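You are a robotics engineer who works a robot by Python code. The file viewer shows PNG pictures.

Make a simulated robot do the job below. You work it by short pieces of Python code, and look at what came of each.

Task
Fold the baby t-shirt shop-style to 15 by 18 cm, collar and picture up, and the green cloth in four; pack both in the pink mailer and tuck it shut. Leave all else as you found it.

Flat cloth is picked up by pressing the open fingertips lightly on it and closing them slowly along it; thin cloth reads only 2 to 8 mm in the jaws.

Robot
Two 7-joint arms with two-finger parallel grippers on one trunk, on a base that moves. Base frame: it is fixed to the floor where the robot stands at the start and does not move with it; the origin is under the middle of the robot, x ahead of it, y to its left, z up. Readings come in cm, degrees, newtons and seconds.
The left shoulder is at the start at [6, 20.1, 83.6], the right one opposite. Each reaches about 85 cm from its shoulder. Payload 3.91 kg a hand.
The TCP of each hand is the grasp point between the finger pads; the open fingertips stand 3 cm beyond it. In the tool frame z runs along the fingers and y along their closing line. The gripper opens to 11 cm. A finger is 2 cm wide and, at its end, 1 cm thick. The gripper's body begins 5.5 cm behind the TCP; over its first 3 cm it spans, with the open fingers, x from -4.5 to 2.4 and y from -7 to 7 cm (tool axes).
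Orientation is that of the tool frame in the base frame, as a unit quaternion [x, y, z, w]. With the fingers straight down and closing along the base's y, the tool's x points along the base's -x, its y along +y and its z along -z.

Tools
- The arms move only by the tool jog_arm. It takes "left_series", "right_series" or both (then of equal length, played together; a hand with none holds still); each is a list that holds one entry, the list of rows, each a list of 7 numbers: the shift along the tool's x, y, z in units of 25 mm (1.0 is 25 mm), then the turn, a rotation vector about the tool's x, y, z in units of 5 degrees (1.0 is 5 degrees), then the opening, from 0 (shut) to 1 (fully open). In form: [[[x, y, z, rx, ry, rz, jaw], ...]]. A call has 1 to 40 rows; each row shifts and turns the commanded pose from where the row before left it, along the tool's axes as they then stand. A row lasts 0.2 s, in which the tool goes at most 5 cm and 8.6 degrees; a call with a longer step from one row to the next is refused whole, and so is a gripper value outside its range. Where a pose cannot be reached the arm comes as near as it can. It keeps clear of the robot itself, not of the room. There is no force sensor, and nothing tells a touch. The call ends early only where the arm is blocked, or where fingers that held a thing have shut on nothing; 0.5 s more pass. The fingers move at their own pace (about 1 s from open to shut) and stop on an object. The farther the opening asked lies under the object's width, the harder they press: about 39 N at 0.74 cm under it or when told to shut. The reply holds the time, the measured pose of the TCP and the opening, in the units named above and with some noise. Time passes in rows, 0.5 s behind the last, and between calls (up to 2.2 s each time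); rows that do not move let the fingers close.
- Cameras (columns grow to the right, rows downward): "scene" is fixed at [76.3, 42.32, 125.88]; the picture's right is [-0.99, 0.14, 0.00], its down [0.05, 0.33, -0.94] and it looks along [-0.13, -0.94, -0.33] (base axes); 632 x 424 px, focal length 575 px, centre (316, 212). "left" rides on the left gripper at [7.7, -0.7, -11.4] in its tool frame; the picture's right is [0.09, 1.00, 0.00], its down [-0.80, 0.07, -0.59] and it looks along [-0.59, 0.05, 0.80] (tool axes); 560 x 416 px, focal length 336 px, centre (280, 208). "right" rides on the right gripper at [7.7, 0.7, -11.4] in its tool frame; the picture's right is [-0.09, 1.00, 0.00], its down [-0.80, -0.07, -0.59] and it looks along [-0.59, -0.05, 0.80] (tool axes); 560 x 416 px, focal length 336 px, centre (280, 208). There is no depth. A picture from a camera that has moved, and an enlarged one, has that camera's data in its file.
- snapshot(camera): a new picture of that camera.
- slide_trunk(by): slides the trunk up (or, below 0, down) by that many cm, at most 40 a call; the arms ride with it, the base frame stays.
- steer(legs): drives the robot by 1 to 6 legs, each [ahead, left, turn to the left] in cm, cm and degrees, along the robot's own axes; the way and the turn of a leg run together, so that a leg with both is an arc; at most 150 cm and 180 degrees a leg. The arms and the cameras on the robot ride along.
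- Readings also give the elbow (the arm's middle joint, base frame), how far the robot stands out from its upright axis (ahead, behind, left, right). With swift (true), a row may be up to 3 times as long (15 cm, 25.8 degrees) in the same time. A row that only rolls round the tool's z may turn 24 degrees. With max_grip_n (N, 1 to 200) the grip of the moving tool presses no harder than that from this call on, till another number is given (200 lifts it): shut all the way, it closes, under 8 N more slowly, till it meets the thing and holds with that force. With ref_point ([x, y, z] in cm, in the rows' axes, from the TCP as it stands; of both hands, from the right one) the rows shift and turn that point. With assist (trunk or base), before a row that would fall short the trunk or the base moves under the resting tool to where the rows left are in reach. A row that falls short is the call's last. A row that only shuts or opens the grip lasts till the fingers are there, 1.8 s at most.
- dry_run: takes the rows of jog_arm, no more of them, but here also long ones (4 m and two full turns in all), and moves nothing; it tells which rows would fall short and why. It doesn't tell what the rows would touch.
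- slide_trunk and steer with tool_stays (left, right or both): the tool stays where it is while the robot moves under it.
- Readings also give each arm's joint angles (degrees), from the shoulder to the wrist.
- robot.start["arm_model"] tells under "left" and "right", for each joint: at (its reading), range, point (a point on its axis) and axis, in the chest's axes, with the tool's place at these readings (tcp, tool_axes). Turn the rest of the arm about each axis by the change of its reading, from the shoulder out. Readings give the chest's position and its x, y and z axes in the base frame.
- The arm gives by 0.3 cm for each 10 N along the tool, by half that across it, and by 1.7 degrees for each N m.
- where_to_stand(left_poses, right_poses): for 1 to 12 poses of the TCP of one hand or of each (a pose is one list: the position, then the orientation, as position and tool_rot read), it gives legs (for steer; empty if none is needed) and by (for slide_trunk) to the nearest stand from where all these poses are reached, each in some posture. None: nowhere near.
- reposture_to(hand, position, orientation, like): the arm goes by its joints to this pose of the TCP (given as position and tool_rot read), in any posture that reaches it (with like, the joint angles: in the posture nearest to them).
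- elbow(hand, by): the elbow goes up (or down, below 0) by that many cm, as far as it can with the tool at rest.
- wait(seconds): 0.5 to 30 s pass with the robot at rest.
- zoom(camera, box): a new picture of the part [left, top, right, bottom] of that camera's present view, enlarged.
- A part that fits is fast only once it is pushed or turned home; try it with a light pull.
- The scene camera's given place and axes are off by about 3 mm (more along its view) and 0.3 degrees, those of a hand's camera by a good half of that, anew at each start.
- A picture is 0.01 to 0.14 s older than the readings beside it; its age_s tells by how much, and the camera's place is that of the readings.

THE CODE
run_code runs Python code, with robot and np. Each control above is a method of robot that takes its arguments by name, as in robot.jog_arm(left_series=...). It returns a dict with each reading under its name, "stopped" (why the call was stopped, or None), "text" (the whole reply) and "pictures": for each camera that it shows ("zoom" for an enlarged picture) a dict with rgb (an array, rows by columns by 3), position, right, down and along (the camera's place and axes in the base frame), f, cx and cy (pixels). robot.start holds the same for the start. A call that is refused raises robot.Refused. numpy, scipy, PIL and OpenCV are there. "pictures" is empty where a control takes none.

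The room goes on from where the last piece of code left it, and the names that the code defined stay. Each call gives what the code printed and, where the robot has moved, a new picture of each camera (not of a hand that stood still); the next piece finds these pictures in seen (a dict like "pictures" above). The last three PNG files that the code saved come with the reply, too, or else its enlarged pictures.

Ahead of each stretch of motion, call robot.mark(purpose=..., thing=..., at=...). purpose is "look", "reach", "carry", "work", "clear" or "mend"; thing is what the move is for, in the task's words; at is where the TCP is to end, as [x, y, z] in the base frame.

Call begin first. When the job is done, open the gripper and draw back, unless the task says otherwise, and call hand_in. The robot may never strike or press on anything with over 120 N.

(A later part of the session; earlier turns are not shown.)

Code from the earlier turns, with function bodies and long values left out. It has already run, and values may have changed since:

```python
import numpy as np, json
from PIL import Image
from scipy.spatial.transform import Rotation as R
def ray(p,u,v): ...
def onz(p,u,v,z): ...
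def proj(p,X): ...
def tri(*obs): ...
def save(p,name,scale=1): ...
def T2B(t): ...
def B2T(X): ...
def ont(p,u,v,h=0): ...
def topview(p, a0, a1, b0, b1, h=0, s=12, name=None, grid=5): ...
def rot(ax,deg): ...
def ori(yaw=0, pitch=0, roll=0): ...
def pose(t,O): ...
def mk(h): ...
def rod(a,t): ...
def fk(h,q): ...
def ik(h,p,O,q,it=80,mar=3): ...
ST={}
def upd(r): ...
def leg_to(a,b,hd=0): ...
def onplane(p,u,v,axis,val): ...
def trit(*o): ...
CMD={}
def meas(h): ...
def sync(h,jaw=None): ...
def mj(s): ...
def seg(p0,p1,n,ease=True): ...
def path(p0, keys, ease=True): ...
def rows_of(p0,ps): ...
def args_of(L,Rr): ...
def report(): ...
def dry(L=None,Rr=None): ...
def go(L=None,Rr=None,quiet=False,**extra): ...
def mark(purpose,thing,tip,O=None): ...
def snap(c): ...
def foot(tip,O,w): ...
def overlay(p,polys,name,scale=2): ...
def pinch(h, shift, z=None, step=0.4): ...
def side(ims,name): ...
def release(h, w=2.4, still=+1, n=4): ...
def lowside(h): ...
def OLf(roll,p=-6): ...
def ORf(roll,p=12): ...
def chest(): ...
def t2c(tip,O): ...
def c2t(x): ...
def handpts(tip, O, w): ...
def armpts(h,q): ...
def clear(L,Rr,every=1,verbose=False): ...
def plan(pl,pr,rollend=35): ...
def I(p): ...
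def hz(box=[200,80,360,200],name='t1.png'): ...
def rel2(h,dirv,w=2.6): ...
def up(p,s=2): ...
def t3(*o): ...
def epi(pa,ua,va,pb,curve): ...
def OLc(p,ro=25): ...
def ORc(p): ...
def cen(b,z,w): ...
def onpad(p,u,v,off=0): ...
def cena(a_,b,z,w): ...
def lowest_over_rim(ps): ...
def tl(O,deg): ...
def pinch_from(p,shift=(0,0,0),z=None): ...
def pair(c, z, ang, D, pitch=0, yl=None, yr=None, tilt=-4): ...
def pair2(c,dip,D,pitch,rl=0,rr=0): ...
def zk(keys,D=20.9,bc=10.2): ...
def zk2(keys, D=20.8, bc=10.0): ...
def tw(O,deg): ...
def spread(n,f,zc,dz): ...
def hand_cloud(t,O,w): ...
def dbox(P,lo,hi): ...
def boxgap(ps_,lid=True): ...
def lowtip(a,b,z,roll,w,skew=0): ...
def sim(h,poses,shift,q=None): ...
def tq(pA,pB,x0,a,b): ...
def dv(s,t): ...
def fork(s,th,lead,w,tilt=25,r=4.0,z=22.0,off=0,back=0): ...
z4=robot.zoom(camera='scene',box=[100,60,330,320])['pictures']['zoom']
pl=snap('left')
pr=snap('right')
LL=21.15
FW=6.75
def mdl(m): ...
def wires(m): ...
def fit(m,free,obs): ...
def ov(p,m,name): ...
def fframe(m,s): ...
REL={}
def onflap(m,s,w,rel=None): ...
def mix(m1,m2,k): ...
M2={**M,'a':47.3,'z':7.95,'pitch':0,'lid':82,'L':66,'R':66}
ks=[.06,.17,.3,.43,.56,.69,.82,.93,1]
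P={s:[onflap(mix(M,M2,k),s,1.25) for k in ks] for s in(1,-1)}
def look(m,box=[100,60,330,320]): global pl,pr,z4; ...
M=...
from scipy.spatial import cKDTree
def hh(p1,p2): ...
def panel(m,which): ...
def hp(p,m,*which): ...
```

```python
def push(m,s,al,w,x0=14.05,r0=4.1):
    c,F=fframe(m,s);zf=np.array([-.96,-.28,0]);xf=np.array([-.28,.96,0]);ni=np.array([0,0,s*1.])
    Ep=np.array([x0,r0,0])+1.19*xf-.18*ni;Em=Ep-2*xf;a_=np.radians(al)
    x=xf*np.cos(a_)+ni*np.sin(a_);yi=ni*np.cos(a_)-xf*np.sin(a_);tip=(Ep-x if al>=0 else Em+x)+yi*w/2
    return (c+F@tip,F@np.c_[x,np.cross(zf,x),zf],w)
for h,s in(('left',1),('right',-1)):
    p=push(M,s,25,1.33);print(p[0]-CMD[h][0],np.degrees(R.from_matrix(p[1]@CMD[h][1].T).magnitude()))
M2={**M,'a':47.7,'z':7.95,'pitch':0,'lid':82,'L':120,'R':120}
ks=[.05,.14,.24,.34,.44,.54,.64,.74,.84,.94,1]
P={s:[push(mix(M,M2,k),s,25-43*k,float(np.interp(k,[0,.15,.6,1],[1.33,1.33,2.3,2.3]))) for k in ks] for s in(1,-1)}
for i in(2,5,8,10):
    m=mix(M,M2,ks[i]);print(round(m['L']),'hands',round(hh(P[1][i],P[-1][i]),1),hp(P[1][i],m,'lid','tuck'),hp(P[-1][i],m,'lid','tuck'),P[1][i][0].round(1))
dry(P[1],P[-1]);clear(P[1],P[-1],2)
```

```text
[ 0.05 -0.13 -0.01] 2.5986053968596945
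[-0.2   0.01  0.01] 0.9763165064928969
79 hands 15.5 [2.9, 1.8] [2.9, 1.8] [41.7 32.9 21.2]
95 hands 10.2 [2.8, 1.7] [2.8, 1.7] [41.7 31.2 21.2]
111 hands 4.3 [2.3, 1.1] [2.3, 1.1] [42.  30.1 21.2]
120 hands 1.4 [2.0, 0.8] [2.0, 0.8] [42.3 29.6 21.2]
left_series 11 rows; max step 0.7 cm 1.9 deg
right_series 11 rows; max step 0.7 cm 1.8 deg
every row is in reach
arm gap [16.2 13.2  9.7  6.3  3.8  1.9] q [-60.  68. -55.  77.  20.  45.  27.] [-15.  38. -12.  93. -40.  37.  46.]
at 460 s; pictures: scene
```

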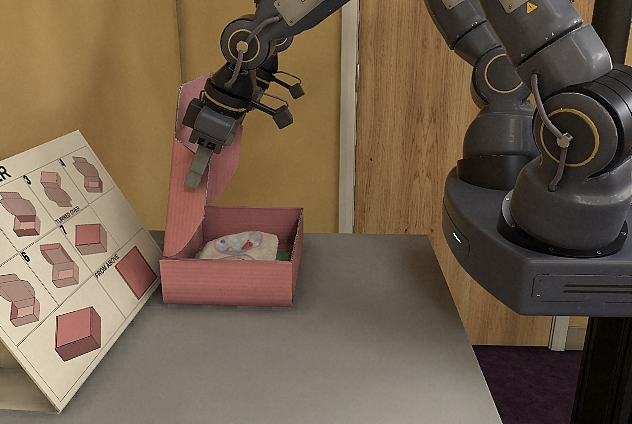

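```python
def push2(m,s,w,x0=14.05,r0=4.1):
    k='L' if s>0 else 'R';th=m[k]
    if th<=90: return push(m,s,min(25,90-th),w,x0,r0)
    p90=push({**m,k:90},s,0,w,x0,r0);c,F9=fframe({**m,k:90},s);_,F=fframe(m,s)
    Em=np.array([x0,r0,0])-.81*np.array([-.28,.96,0])-.18*np.array([0,0,s])
    return (p90[0]+(F-F9)@Em,p90[1],w)
P={s:[push2(mix(M,M2,k),s,float(np.interp(k,[0,.15,.8,1],[1.33,1.33,3,3]))) for k in ks] for s in(1,-1)}
for i in(2,5,8,10):
    m=mix(M,M2,ks[i]);print(round(m['L']),'hands',round(hh(P[1][i],P[-1][i]),1),hp(P[1][i],m,'lid','tuck'),hp(P[-1][i],m,'lid','tuck'),P[1][i][0].round(1))
gp=min(hp(P[1][-1],M2,'lid','tuck'))
if gp>0.4 and hh(P[1][-1],P[-1][-1])>2.5 and 'every row' in robot.dry_run(**args_of(P[1],P[-1])[0])['text']:
    mark('work','pink mailer side flaps',P[1][-1][0],P[1][-1][1]);r=go(P[1],P[-1]);look(M2)
```

```text
79 hands 15.6 [2.9, 1.9] [2.9, 1.9] [41.7 32.9 21.2]
95 hands 11.3 [3.0, 1.9] [3.0, 1.9] [41.6 31.1 21.2]
111 hands 8.8 [2.9, 1.8] [2.9, 1.8] [41.8 29.9 21.2]
120 hands 7.8 [2.7, 1.7] [2.7, 1.7] [42.  29.4 21.3]
t 462.9
left tip [41.98 29.55 21.28] err [0.01 0.14 0.01] rot err 0.5 w 3.04 q [-56.2, 59.8, -47.9, 83.8, 18.8, 35.4, 12.8]
right tip [41.77  9.79 21.24] err [ 0.01 -0.19 -0.02] rot err 0.4 w 3.04 q [-6.1, 34.0, -3.3, 96.0, -37.6, 31.2, 29.5]
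at 463 s; pictures: scene, right, left, z4.png, l.png, r.png
```

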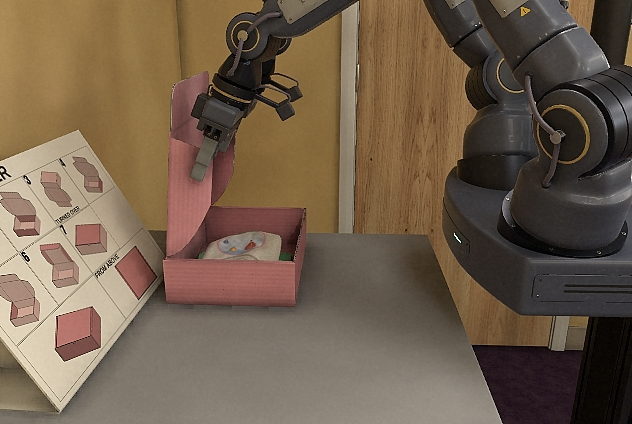

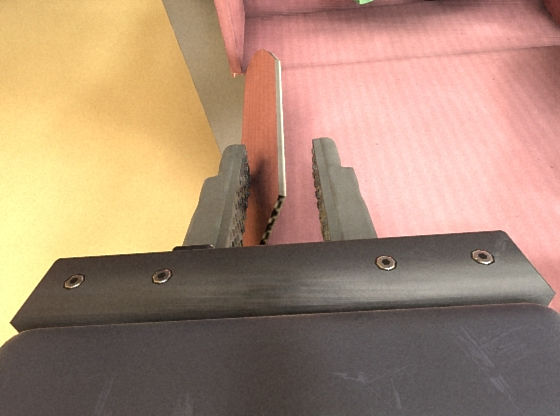

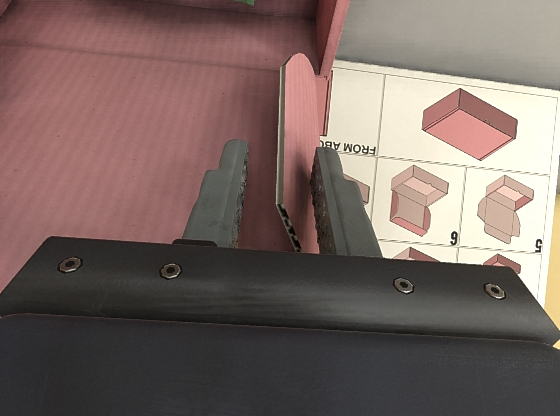

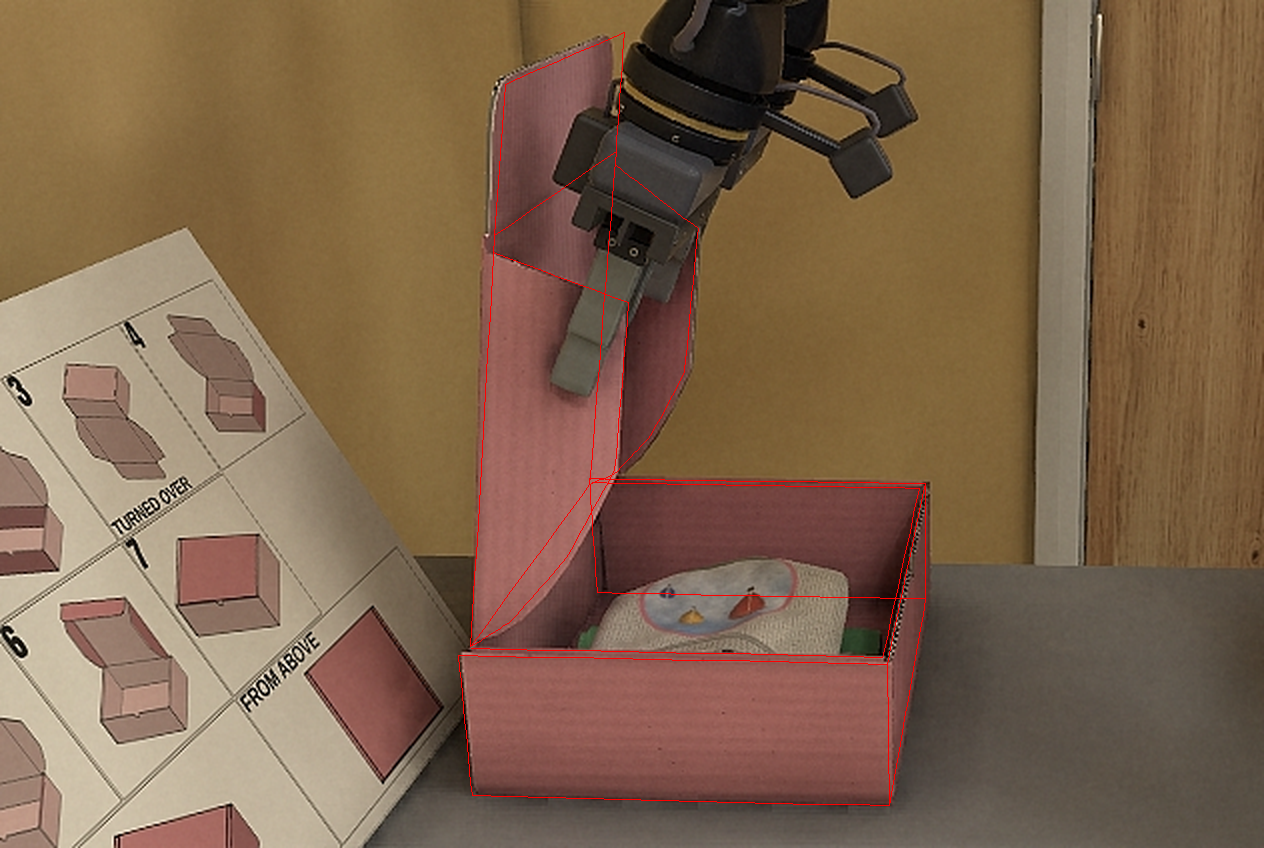

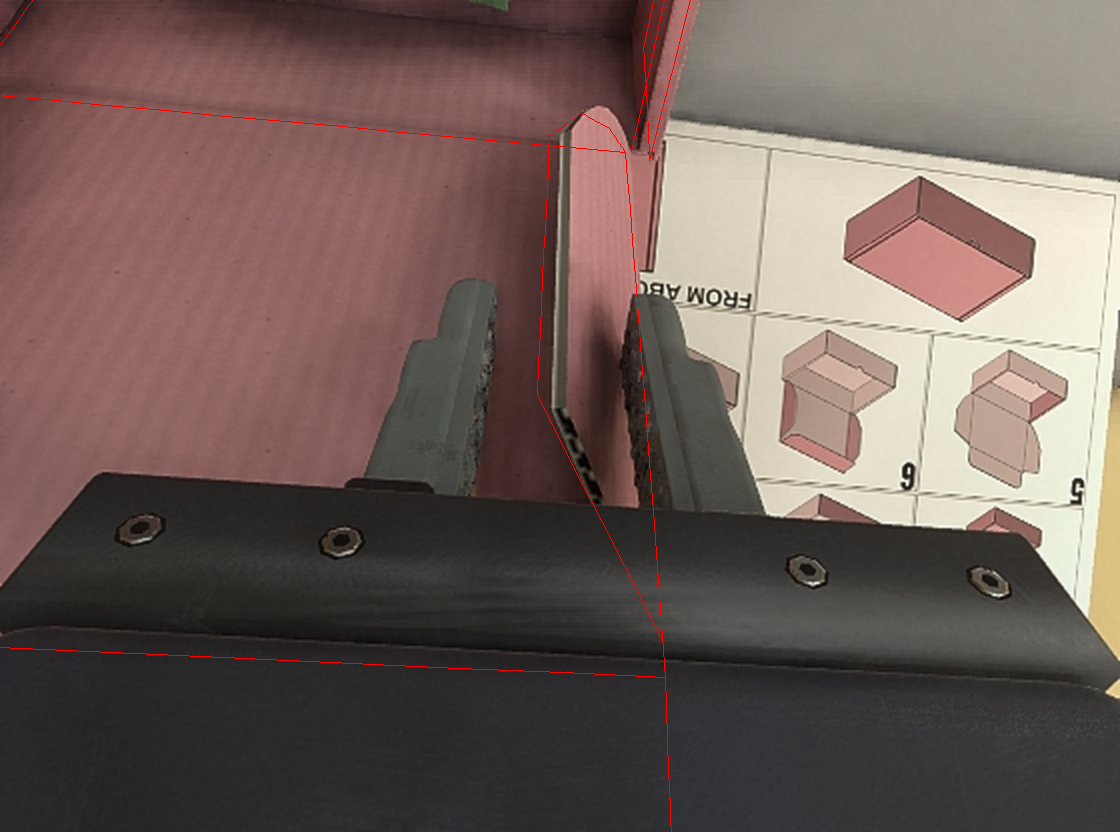

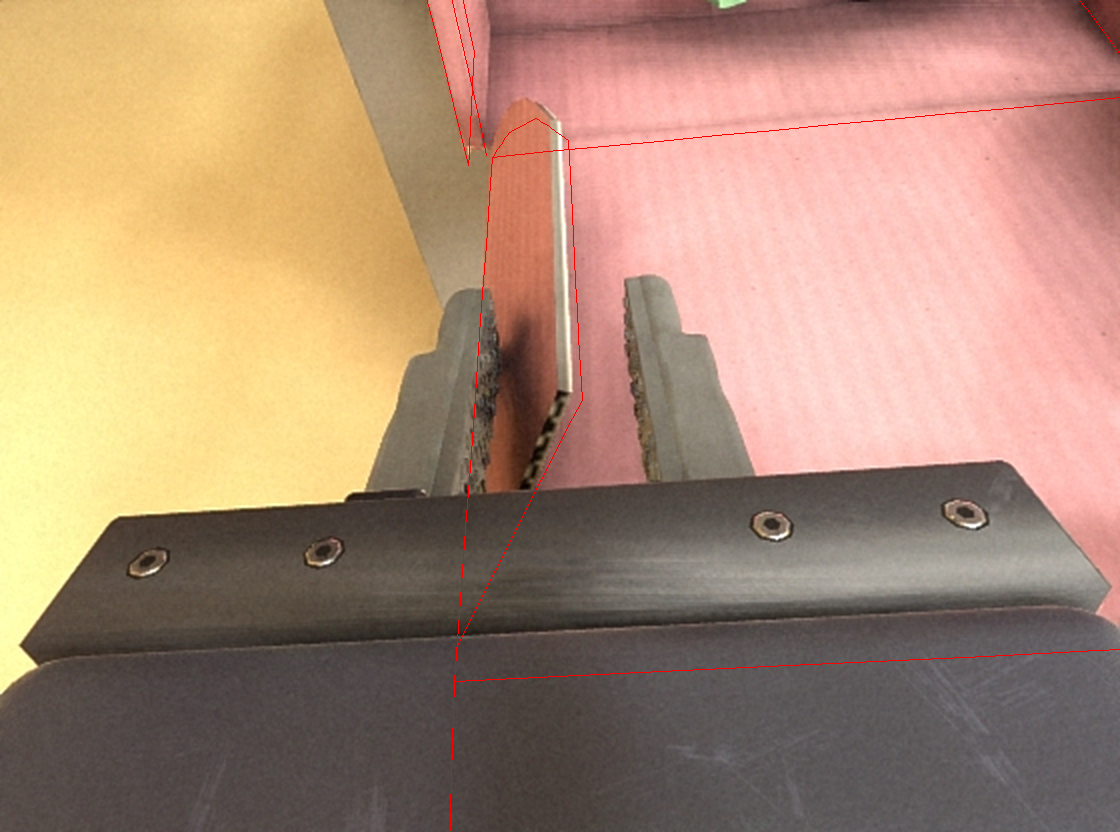

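```python
M=fit(M2,['a','b','z','yaw','pitch','lid','L','R'],[(z4,460,654,'Lbt'),(z4,887,660,'Lft'),(z4,471,795,'Lbb'),(z4,890,803,'Lfb'),(z4,929,486,'Rft'),(z4,628,298,'Ltop'),(pl,560,408,'Ltop'),(pl,565,133,'Llow'),(pr,564,392,'Rtop'),(pr,556,121,'Rlow'),(z4,484,238,'Lk'),(pl,632,150,'Lh'),(pr,490,146,'Rh')])
Mo=dict(M)
P={}
for h,s in(('left',1),('right',-1)):
    t,O,w=CMD[h];P[s]=[(t+np.array([-.2,s*2.1,0])*k,O,3+1.6*k) for k in(.15,.4,.65,.87,1)]
mark('work','pink mailer side flaps',P[1][-1][0],P[1][-1][1]);r=go(P[1],P[-1]);look({**M,'L':90,'R':90})
```

```text
{'a': 47.44, 'b': 19.73, 'z': 7.98, 'yaw': -1.56, 'pitch': -0.58, 'lid': 82.32, 'L': 118.08, 'R': 114.9, 'tuck': 0.0} res 0.21
t 464.6
left tip [41.77 31.48 21.24] err [ 0.   -0.03 -0.02] rot err 0.1 w 4.45 q [-54.7, 57.4, -47.3, 86.6, 18.5, 33.6, 10.2]
right tip [41.56  7.87 21.25] err [ 0.   -0.01 -0.02] rot err 0.2 w 4.72 q [-2.8, 32.8, -2.3, 96.5, -36.5, 30.5, 25.7]
at 465 s; pictures: scene, right, left, z4.png, l.png, r.png
```

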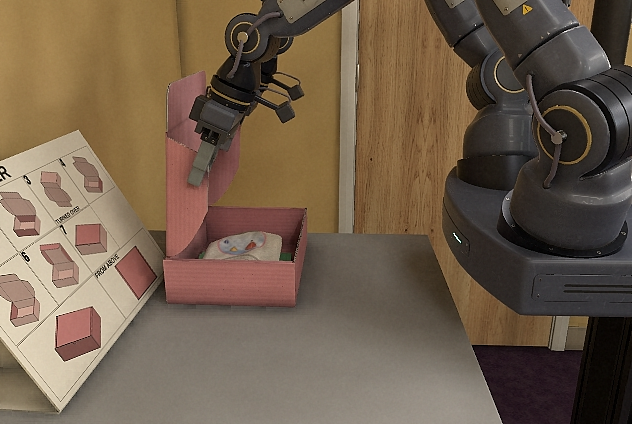

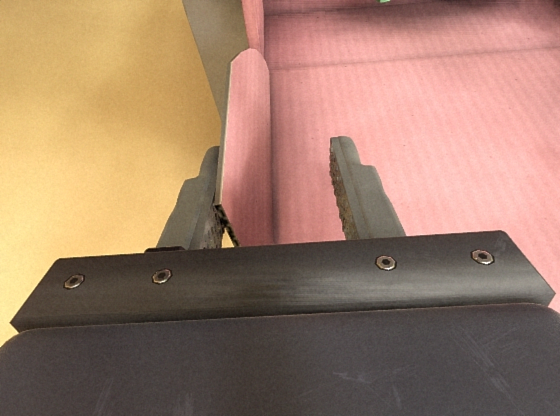

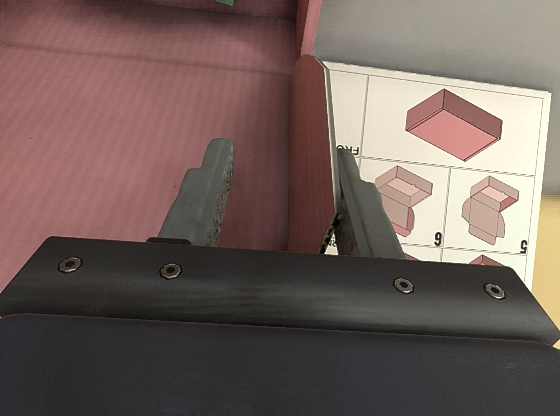

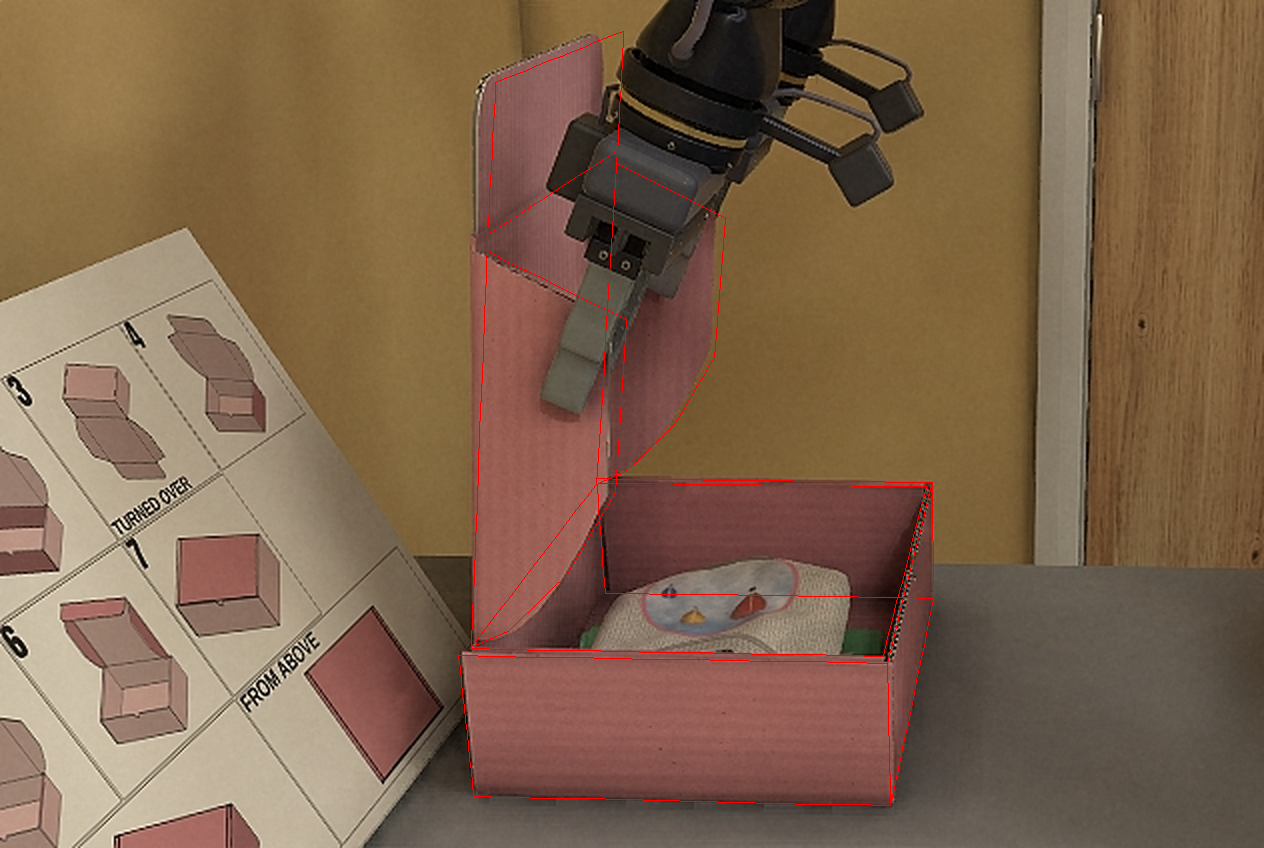

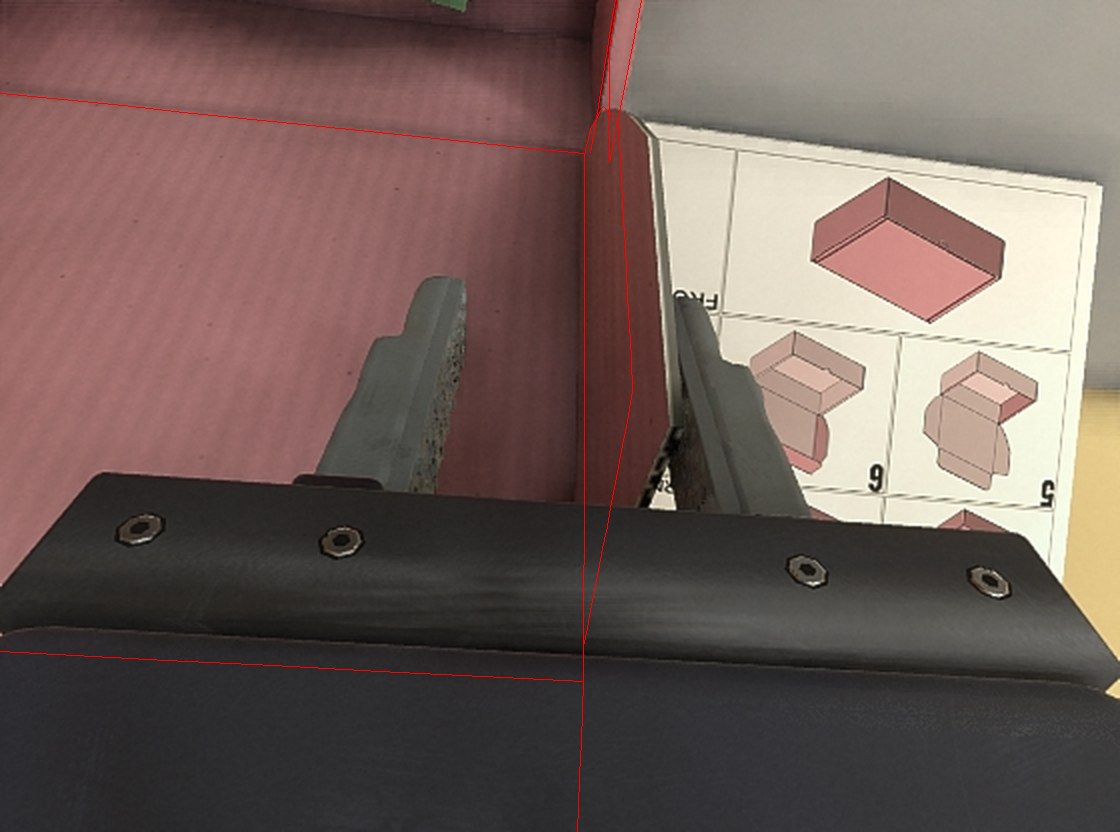

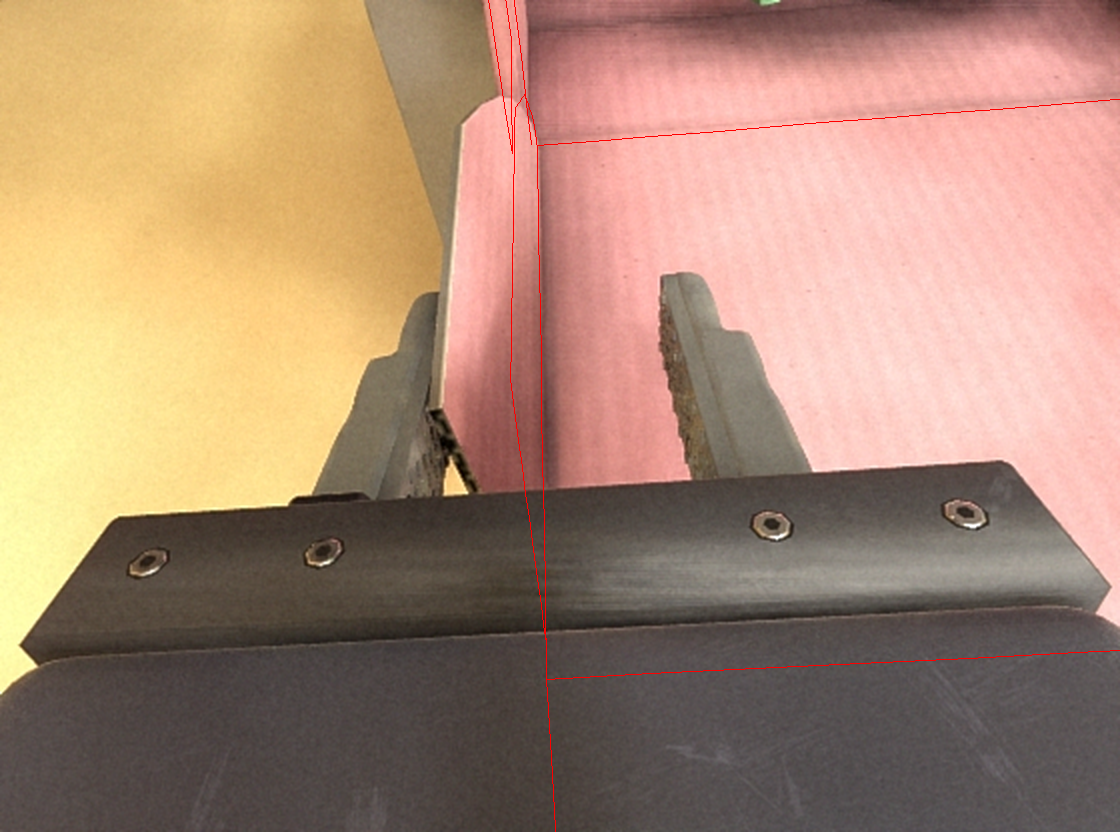

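```python
M=fit({**M,'L':80,'R':78},['a','b','z','yaw','pitch','lid','L','R'],[(z4,460,654,'Lbt'),(z4,887,660,'Lft'),(z4,471,795,'Lbb'),(z4,890,803,'Lfb'),(z4,931,486,'Rft'),(pl,676,427,'Ltop'),(pl,655,139,'Llow'),(pr,435,409,'Rtop'),(pr,461,125,'Rlow'),(z4,473,236,'Lk'),(z4,712,214,'Rtop'),(z4,610,490,'Llow'),(pl,582,152,'Lh'),(pr,537,143,'Rh')])
Q=mdl(M)
for h,s,k in(('left',1,'L'),('right',-1,'R')):
    t,O=meas(h);w=ST[h+'_width']
    for f in(0,.1,.2,.3,.4):
        X=Q[k+'top']*(1-f)+Q[k+'low']*f;print(h,(O.T@(X-t)).round(2),'pad',w/2)
za=robot.zoom(camera='left',box=[290,120,400,260])['pictures']['zoom'];zb=robot.zoom(camera='right',box=[170,120,280,260])['pictures']['zoom']
side([Image.fromarray(x['rgb']).resize((840,624),Image.LANCZOS) for x in(za,zb)],'z1.png')
```

```text
{'a': 47.47, 'b': 19.65, 'z': 7.9, 'yaw': -1.38, 'pitch': -0.59, 'lid': 84.11, 'L': 81.82, 'R': 79.06, 'tuck': 0.0} res 0.34
left [ 0.48  2.03 -4.55] pad 2.225
left [ 0.76  2.02 -3.73] pad 2.225
left [ 1.05  2.02 -2.91] pad 2.225
left [ 1.33  2.02 -2.09] pad 2.225
left [ 1.61  2.01 -1.26] pad 2.225
right [ 0.79 -2.04 -4.71] pad 2.36
right [ 1.07 -2.04 -3.89] pad 2.36
right [ 1.35 -2.05 -3.06] pad 2.36
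right [ 1.64 -2.05 -2.24] pad 2.36
right [ 1.92 -2.05 -1.42] pad 2.36
at 465 s; pictures: z1.png
```

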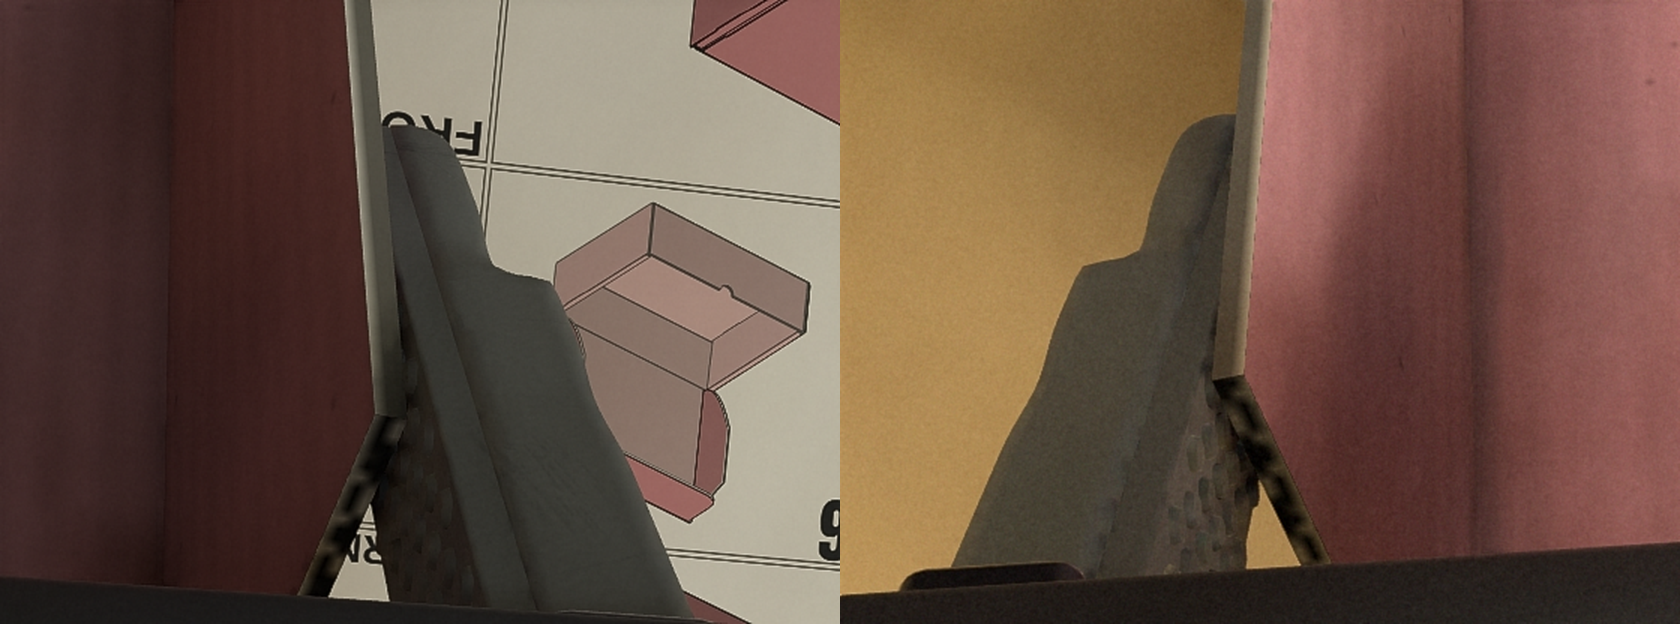

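```python
P={}
for h,s in(('left',1),('right',-1)):
    t,O,w=CMD[h];P[s]=[(t,O,x) for x in(5.6,6.6,7.6,8.4)]
r=go(P[1],P[-1]);look(M)
```

```text
t 466.4
left tip [41.81 31.44 21.21] err [ 0.04 -0.07 -0.06] rot err 0.4 w 8.39 q [-54.6, 57.6, -47.3, 86.2, 18.4, 34.0, 10.2]
right tip [41.56  7.89 21.2 ] err [ 0.    0.01 -0.06] rot err 0.3 w 8.42 q [-3.0, 33.0, -2.4, 96.3, -36.6, 30.9, 25.7]
at 466 s; pictures: scene, right, left, z4.png, l.png, r.png
```

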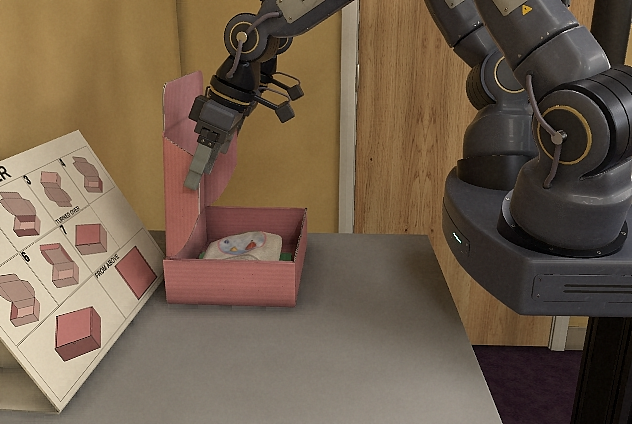

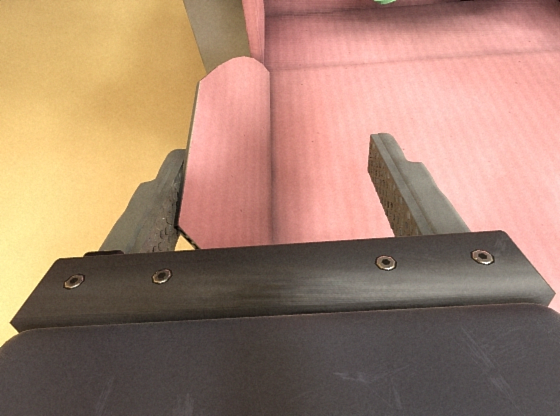

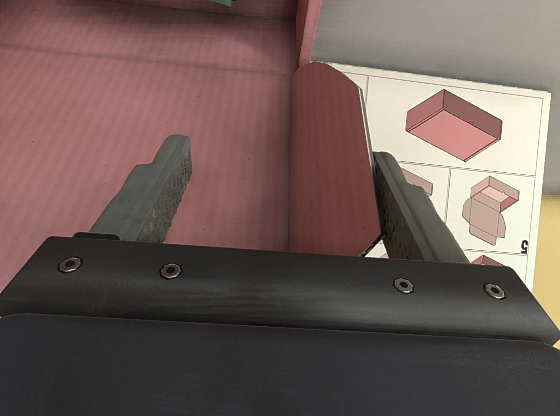

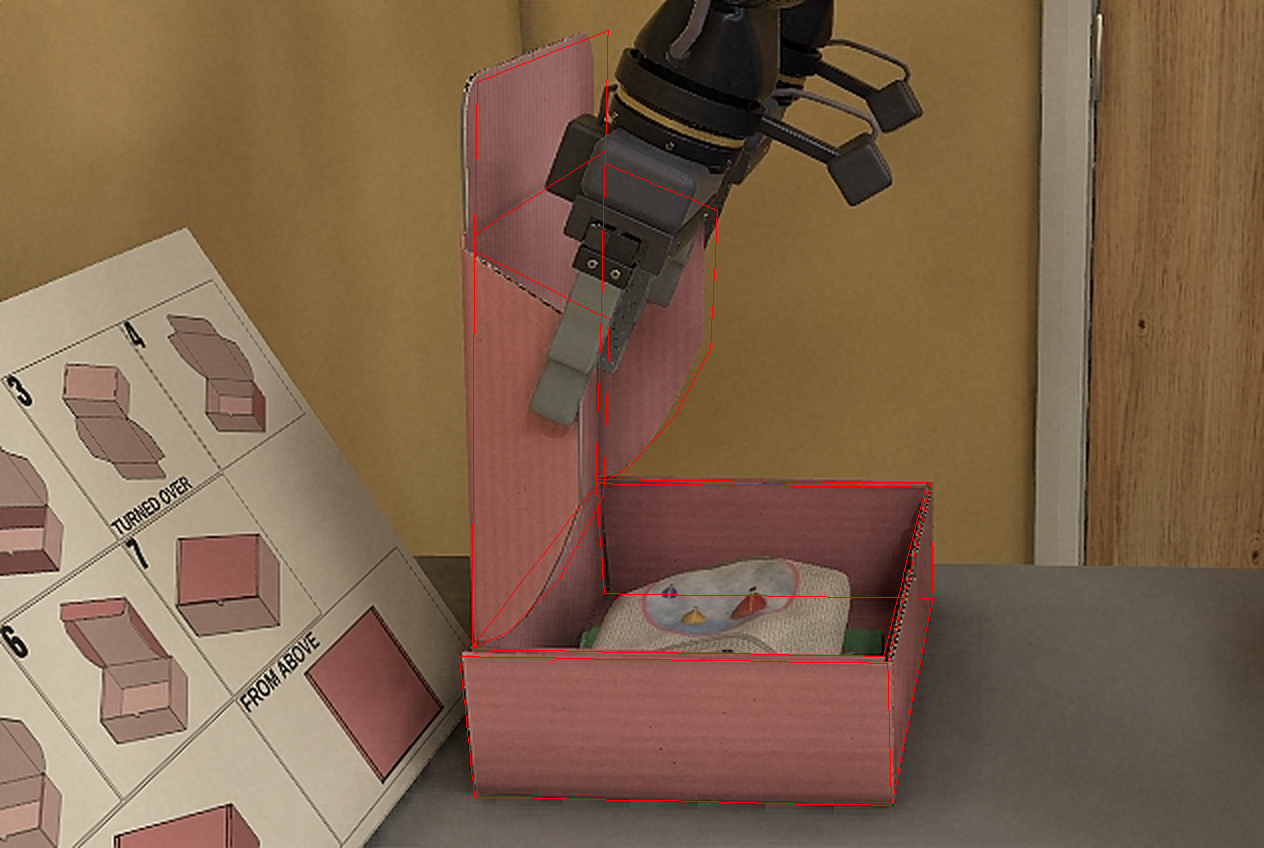

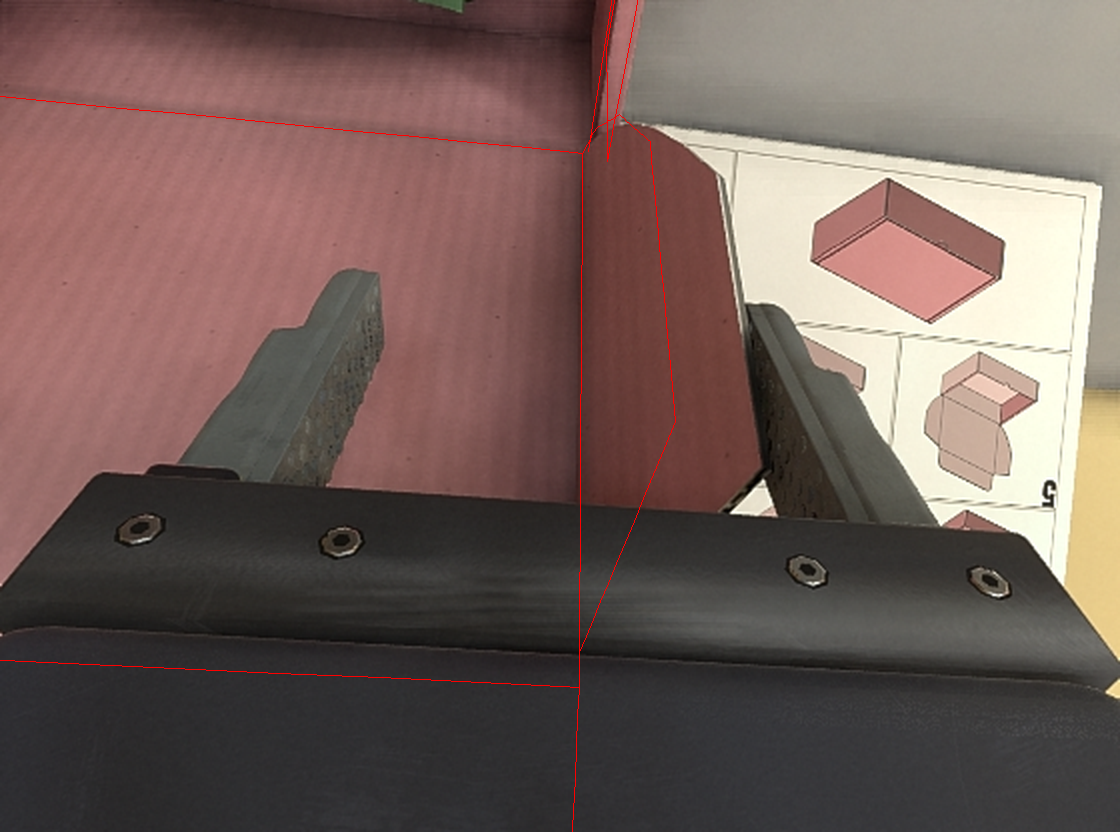

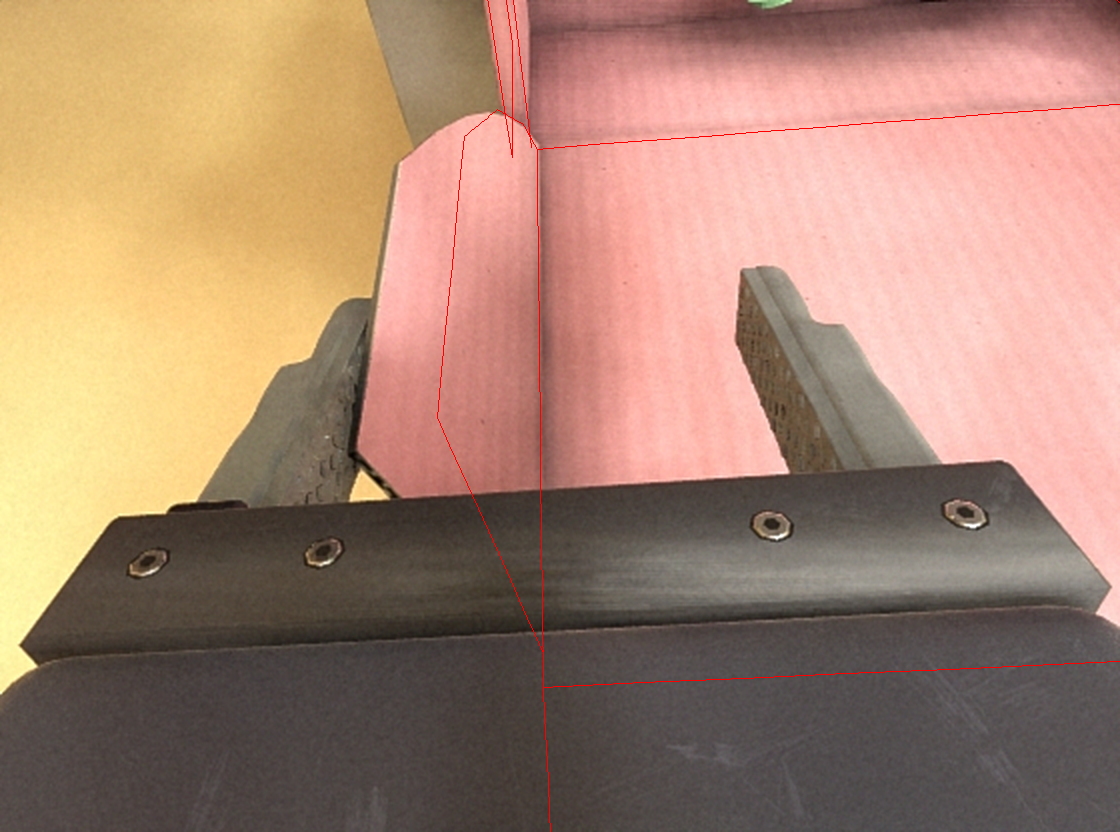

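```python
M=fit({**M,'L':64,'R':62},['a','b','z','yaw','pitch','lid','L','R'],[(z4,460,654,'Lbt'),(z4,887,660,'Lft'),(z4,471,795,'Lbb'),(z4,890,803,'Lfb'),(z4,931,486,'Rft'),(pl,770,467,'Ltop'),(pl,722,179,'Llow'),(pr,354,452,'Rtop'),(pr,397,163,'Rlow'),(z4,465,235,'Lk'),(z4,582,500,'Llow'),(pl,582,152,'Lh'),(pr,537,143,'Rh')])
Q=mdl(M)
for h,s,k in(('left',1,'L'),('right',-1,'R')):
    t,O=meas(h);w=ST[h+'_width']
    for f in(0,.2,.4):
        X=Q[k+'top']*(1-f)+Q[k+'low']*f;print(h,(O.T@(X-t)).round(2),'pad',w/2)
za=robot.zoom(camera='left',box=[330,130,440,270])['pictures']['zoom'];zb=robot.zoom(camera='right',box=[120,130,230,270])['pictures']['zoom']
side([Image.fromarray(x['rgb']).resize((840,624),Image.LANCZOS) for x in(za,zb)],'z1.png')
```

```text
{'a': 47.37, 'b': 19.66, 'z': 7.99, 'yaw': -1.82, 'pitch': -0.57, 'lid': 85.08, 'L': 64.82, 'R': 62.57, 'tuck': 0.0} res 0.21
left [-0.41  4.04 -4.47] pad 4.195
left [ 0.18  4.03 -2.83] pad 4.195
left [ 0.76  4.02 -1.19] pad 4.195
right [ 0.07 -3.85 -4.71] pad 4.21
right [ 0.66 -3.85 -3.07] pad 4.21
right [ 1.24 -3.84 -1.44] pad 4.21
at 466 s; pictures: z1.png
```

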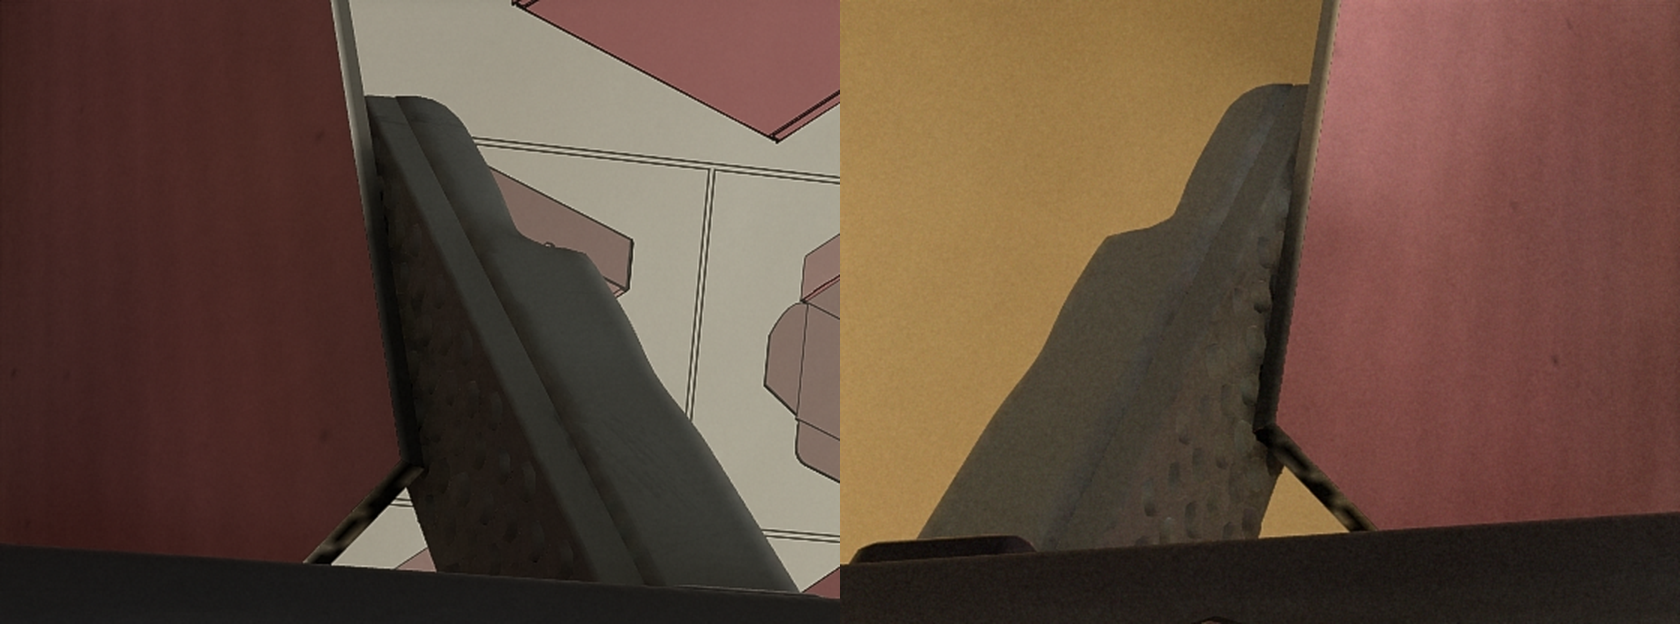

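```python
def gp_(m,s,beta,w,x0=14.2,r0=4.3):
    # outer pad flat on the flap's outer face
    c,F=fframe(m,s);b_=np.radians(beta);zf=np.array([-np.cos(b_),-np.sin(b_),0]);xf=np.array([-np.sin(b_),np.cos(b_),0]);ni=np.array([0,0,s*1.])
    tip=np.array([x0,r0,0])+ni*max(0,w/2-.18)
    return (c+F@tip,F@np.c_[xf,np.cross(zf,xf),zf],w)
MA={**M,'z':7.95,'pitch':-0.4,'lid':82.5,'L':96,'R':96}
PA={1:gp_(MA,1,17,2.6),-1:gp_(MA,-1,23,1.0)}
for h,s in(('left',1),('right',-1)):print(h,CMD[h][0].round(2),PA[s][0].round(2),np.degrees(R.from_matrix(PA[s][1]@CMD[h][1].T).as_rotvec()).round(1))
Lp=path(CMD['left'],[PA[1]+(8,)]);Rp=path(CMD['right'],[PA[-1]+(8,)])
lams=[81,78,74,70,66,62,58,54,50,46,43,41,40]
L2=[gp_({**MA,'lid':l},1,np.interp(l,[40,82.5],[11,17]),2.6) for l in lams];R2=[gp_({**MA,'lid':l},-1,23,.2) for l in lams]
dry(Lp+L2,Rp+R2);clear(Lp+L2,Rp+R2,3,verbose=True)
m={**MA,'lid':40};print(hp(L2[-1],m,'lid','tuck','Lw','Fw'),hp(R2[-1],m,'lid','tuck','Rw','Fw'),[hp(R2[-1],{**m,'tuck':x},'tuck') for x in(20,30,35,40)])
print(L2[-1][0],L2[-1][0]-23.5*L2[-1][1][:,2],R2[-1][0]-23.5*R2[-1][1][:,2])
```

```text
left [41.77 31.51 21.26] [41.84 31.   21.53] [-0.7  0.2  4.8]
right [41.55  7.88 21.26] [41.03  7.9  21.52] [ 0.3 -5.8 -7.2]
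left_series 21 rows; max step 1.2 cm 3.4 deg
right_series 21 rows; max step 1.2 cm 4.0 deg
every row is in reach
0 9.1 (np.int64(3), np.int64(19)) [36.07 26.51 32.97] [35.81 13.03 32.89] elbows [ 5.93 34.85 59.33] [ 7.63  1.66 61.47]
3 8.5 (np.int64(3), np.int64(19)) [36.27 26.16 33.12] [35.38 13.29 32.8 ] elbows [ 5.78 34.37 59.13] [ 7.18  2.55 62.04]
6 8.0 (np.int64(3), np.int64(19)) [36.48 25.81 33.28] [34.97 13.56 32.69] elbows [ 5.63 33.91 58.91] [ 6.78  3.68 62.58]
9 8.2 (np.int64(3), np.int64(19)) [34.71 25.83 32.43] [32.95 13.39 31.58] elbows [ 4.19 33.32 59.41] [ 5.99  6.54 63.58]
12 -1.1 (np.int64(39), np.int64(39)) [ 1.49 31.68 59.66] [ 7.24 22.89 60.2 ] elbows [ 1.49 31.68 59.66] [ 7.24 22.89 60.2 ]
15 -7.0 (np.int64(42), np.int64(38)) [ 5.57 29.65 50.74] [ 7.46 26.4  50.34] elbows [ 0.4  29.04 57.98] [10.48 29.08 53.  ]
18 -7.9 (np.int64(43), np.int64(37)) [ 6.37 27.94 42.57] [ 6.78 25.12 42.2 ] elbows [ 0.17 25.37 54.13] [13.77 31.03 45.31]
arm gap [ 9.1  8.5  8.   8.2 -1.1 -7.  -7.9] q [-71.  76. -43. 121.  33. -36.  29.] [-42.  88. -55. 134.  12. -81.  50.]
[2.3, 1.1, 4.9, 7.6] [3.2, 3.2, 4.8, 6.0] [[2.2], [1.1], [0.6], [0.1]]
[34.22 31.24 13.99] [13.76 31.42 25.54] [11.05  9.5  20.96]
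at 466 s; pictures: scene
```

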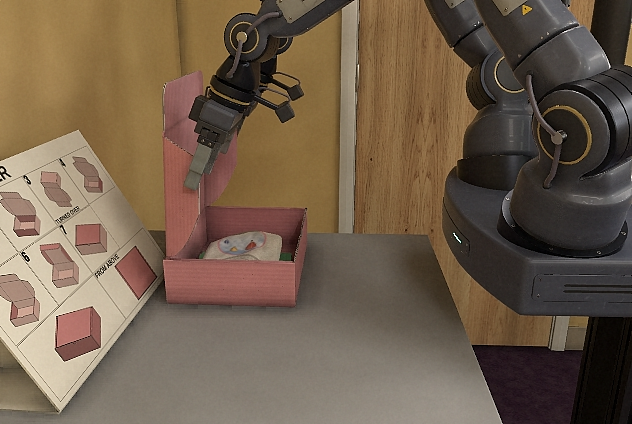

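```python
print(robot.dry_run(**args_of(Lp+L2,Rp+R2)[0]).keys())
def elb(h,q): return c2t(fk(h,q)[2][3])
def swivel(h,q,dz):
    q=np.array(q,float);x,Rr,_,_=fk(h,q);z0=elb(h,q)[2]
    for i in range(400):
        _,_,pts,axs=fk(h,q);J=np.vstack([np.cross(axs,x-pts).T,20*axs.T]);n=np.linalg.svd(J)[2][-1]
        if (elb(h,q+n*.5)[2]-elb(h,q)[2])*dz<0:n=-n
        q,_=ik(h,x,Rr,q+n*1.0)
        if abs(elb(h,q)[2]-z0)>=abs(dz):break
    return q
for dz in(0,-5,-9,-14):
    q=np.array(ST['right_joint angles']);q=swivel('right',q,dz) if dz else q;print('dz',dz,q.round(),elb('right',q).round())
    for i,p in enumerate(Rp+R2):
        q0=q;q,e=ik('right',*t2c(p[0],p[1]),q)
        if i in(7,10,12,14,16,20):print('   ',i,q.round(),elb('right',q).round(),'step',np.abs(q-q0).max().round(),round(e,2))
```

```text
dict_keys(['stopped', 'text', 'every row is in reach', 'pictures'])
dz 0 [ -3.  33.  -2.  96. -37.  31.  26.] [ 8.  1. 61.]
    7 [-13.  32. -14. 103. -44.  21.  43.] [ 7.  4. 63.] step 2.0 0.01
    10 [-36.  37. -45. 114. -56.  -3.  64.] [ 6. 12. 64.] step 20.0 0.01
    12 [-49.  54. -66. 123. -39. -28.  60.] [ 7. 23. 60.] step 11.0 0.02
    14 [-50.  66. -68. 130. -22. -47.  55.] [ 9. 28. 56.] step 9.0 0.01
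    16 [-47.  76. -64. 134.  -7. -63.  52.] [12. 30. 50.] step 8.0 0.01
    20 [-42.  88. -55. 134.  12. -81.  50.] [15. 31. 43.] step 2.0 0.0
dz -5 [ 25.  38.  37.  96. -66.  45.  44.] [ 8. -7. 56.]
    7 [ 22.  35.  32. 103. -77.  40.  63.] [ 7. -6. 58.] step 3.0 0.0
    10 [  21.   32.   27.  114. -103.   31.   90.] [ 6. -5. 59.] step 15.0 0.01
    12 [  26.   34.   29.  123. -133.   37.  117.] [ 6. -7. 58.] step 14.0 0.0
    14 [  32.   40.   32.  130. -154.   51.  131.] [ 8. -9. 55.] step 10.0 0.01
    16 [  56.   65.   59.  133. -161.   71.  106.] [  6. -19.  39.] step 24.0 1.28
    20 [  -4.   58.   -6.  133. -161.   85.  169.] [18.  6. 52.] step 2.0 3.64
dz -9 [ 35.  45.  53.  96. -77.  55.  48.] [  9. -11.  52.]
    7 [ 34.  42.  51. 103. -86.  50.  66.] [  8. -10.  54.] step 2.0 0.0
    10 [  36.   39.   48.  114. -106.   43.   85.] [  6. -11.  55.] step 11.0 0.0
    12 [  40.   41.   48.  123. -129.   47.  105.] [  6. -12.  54.] step 12.0 0.01
    14 [  44.   47.   48.  130. -150.   57.  118.] [  7. -14.  50.] step 10.0 0.01
    16 [  56.   65.   59.  133. -161.   71.  106.] [  6. -19.  39.] step 16.0 1.28
    20 [  -4.   58.   -6.  133. -161.   85.  169.] [18.  6. 52.] step 2.0 3.64
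dz -14 [ 41.  53.  67.  96. -87.  65.  50.] [ 10. -13.  47.]
    7 [ 42.  51.  66. 103. -95.  62.  65.] [  9. -13.  48.] step 2.0 0.02
    10 [  47.   49.   65.  114. -110.   57.   80.] [  7. -15.  49.] step 8.0 0.01
    12 [  50.   52.   64.  123. -129.   58.   94.] [  6. -16.  47.] step 10.0 0.01
    14 [  53.   57.   61.  130. -149.   64.  104.] [  6. -17.  44.] step 10.0 0.01
    16 [  56.   65.   59.  133. -161.   71.  106.] [  6. -19.  39.] step 4.0 1.28
    20 [  -4.   58.   -6.  133. -161.   85.  169.] [18.  6. 52.] step 2.0 3.64
at 466 s; pictures: scene
```

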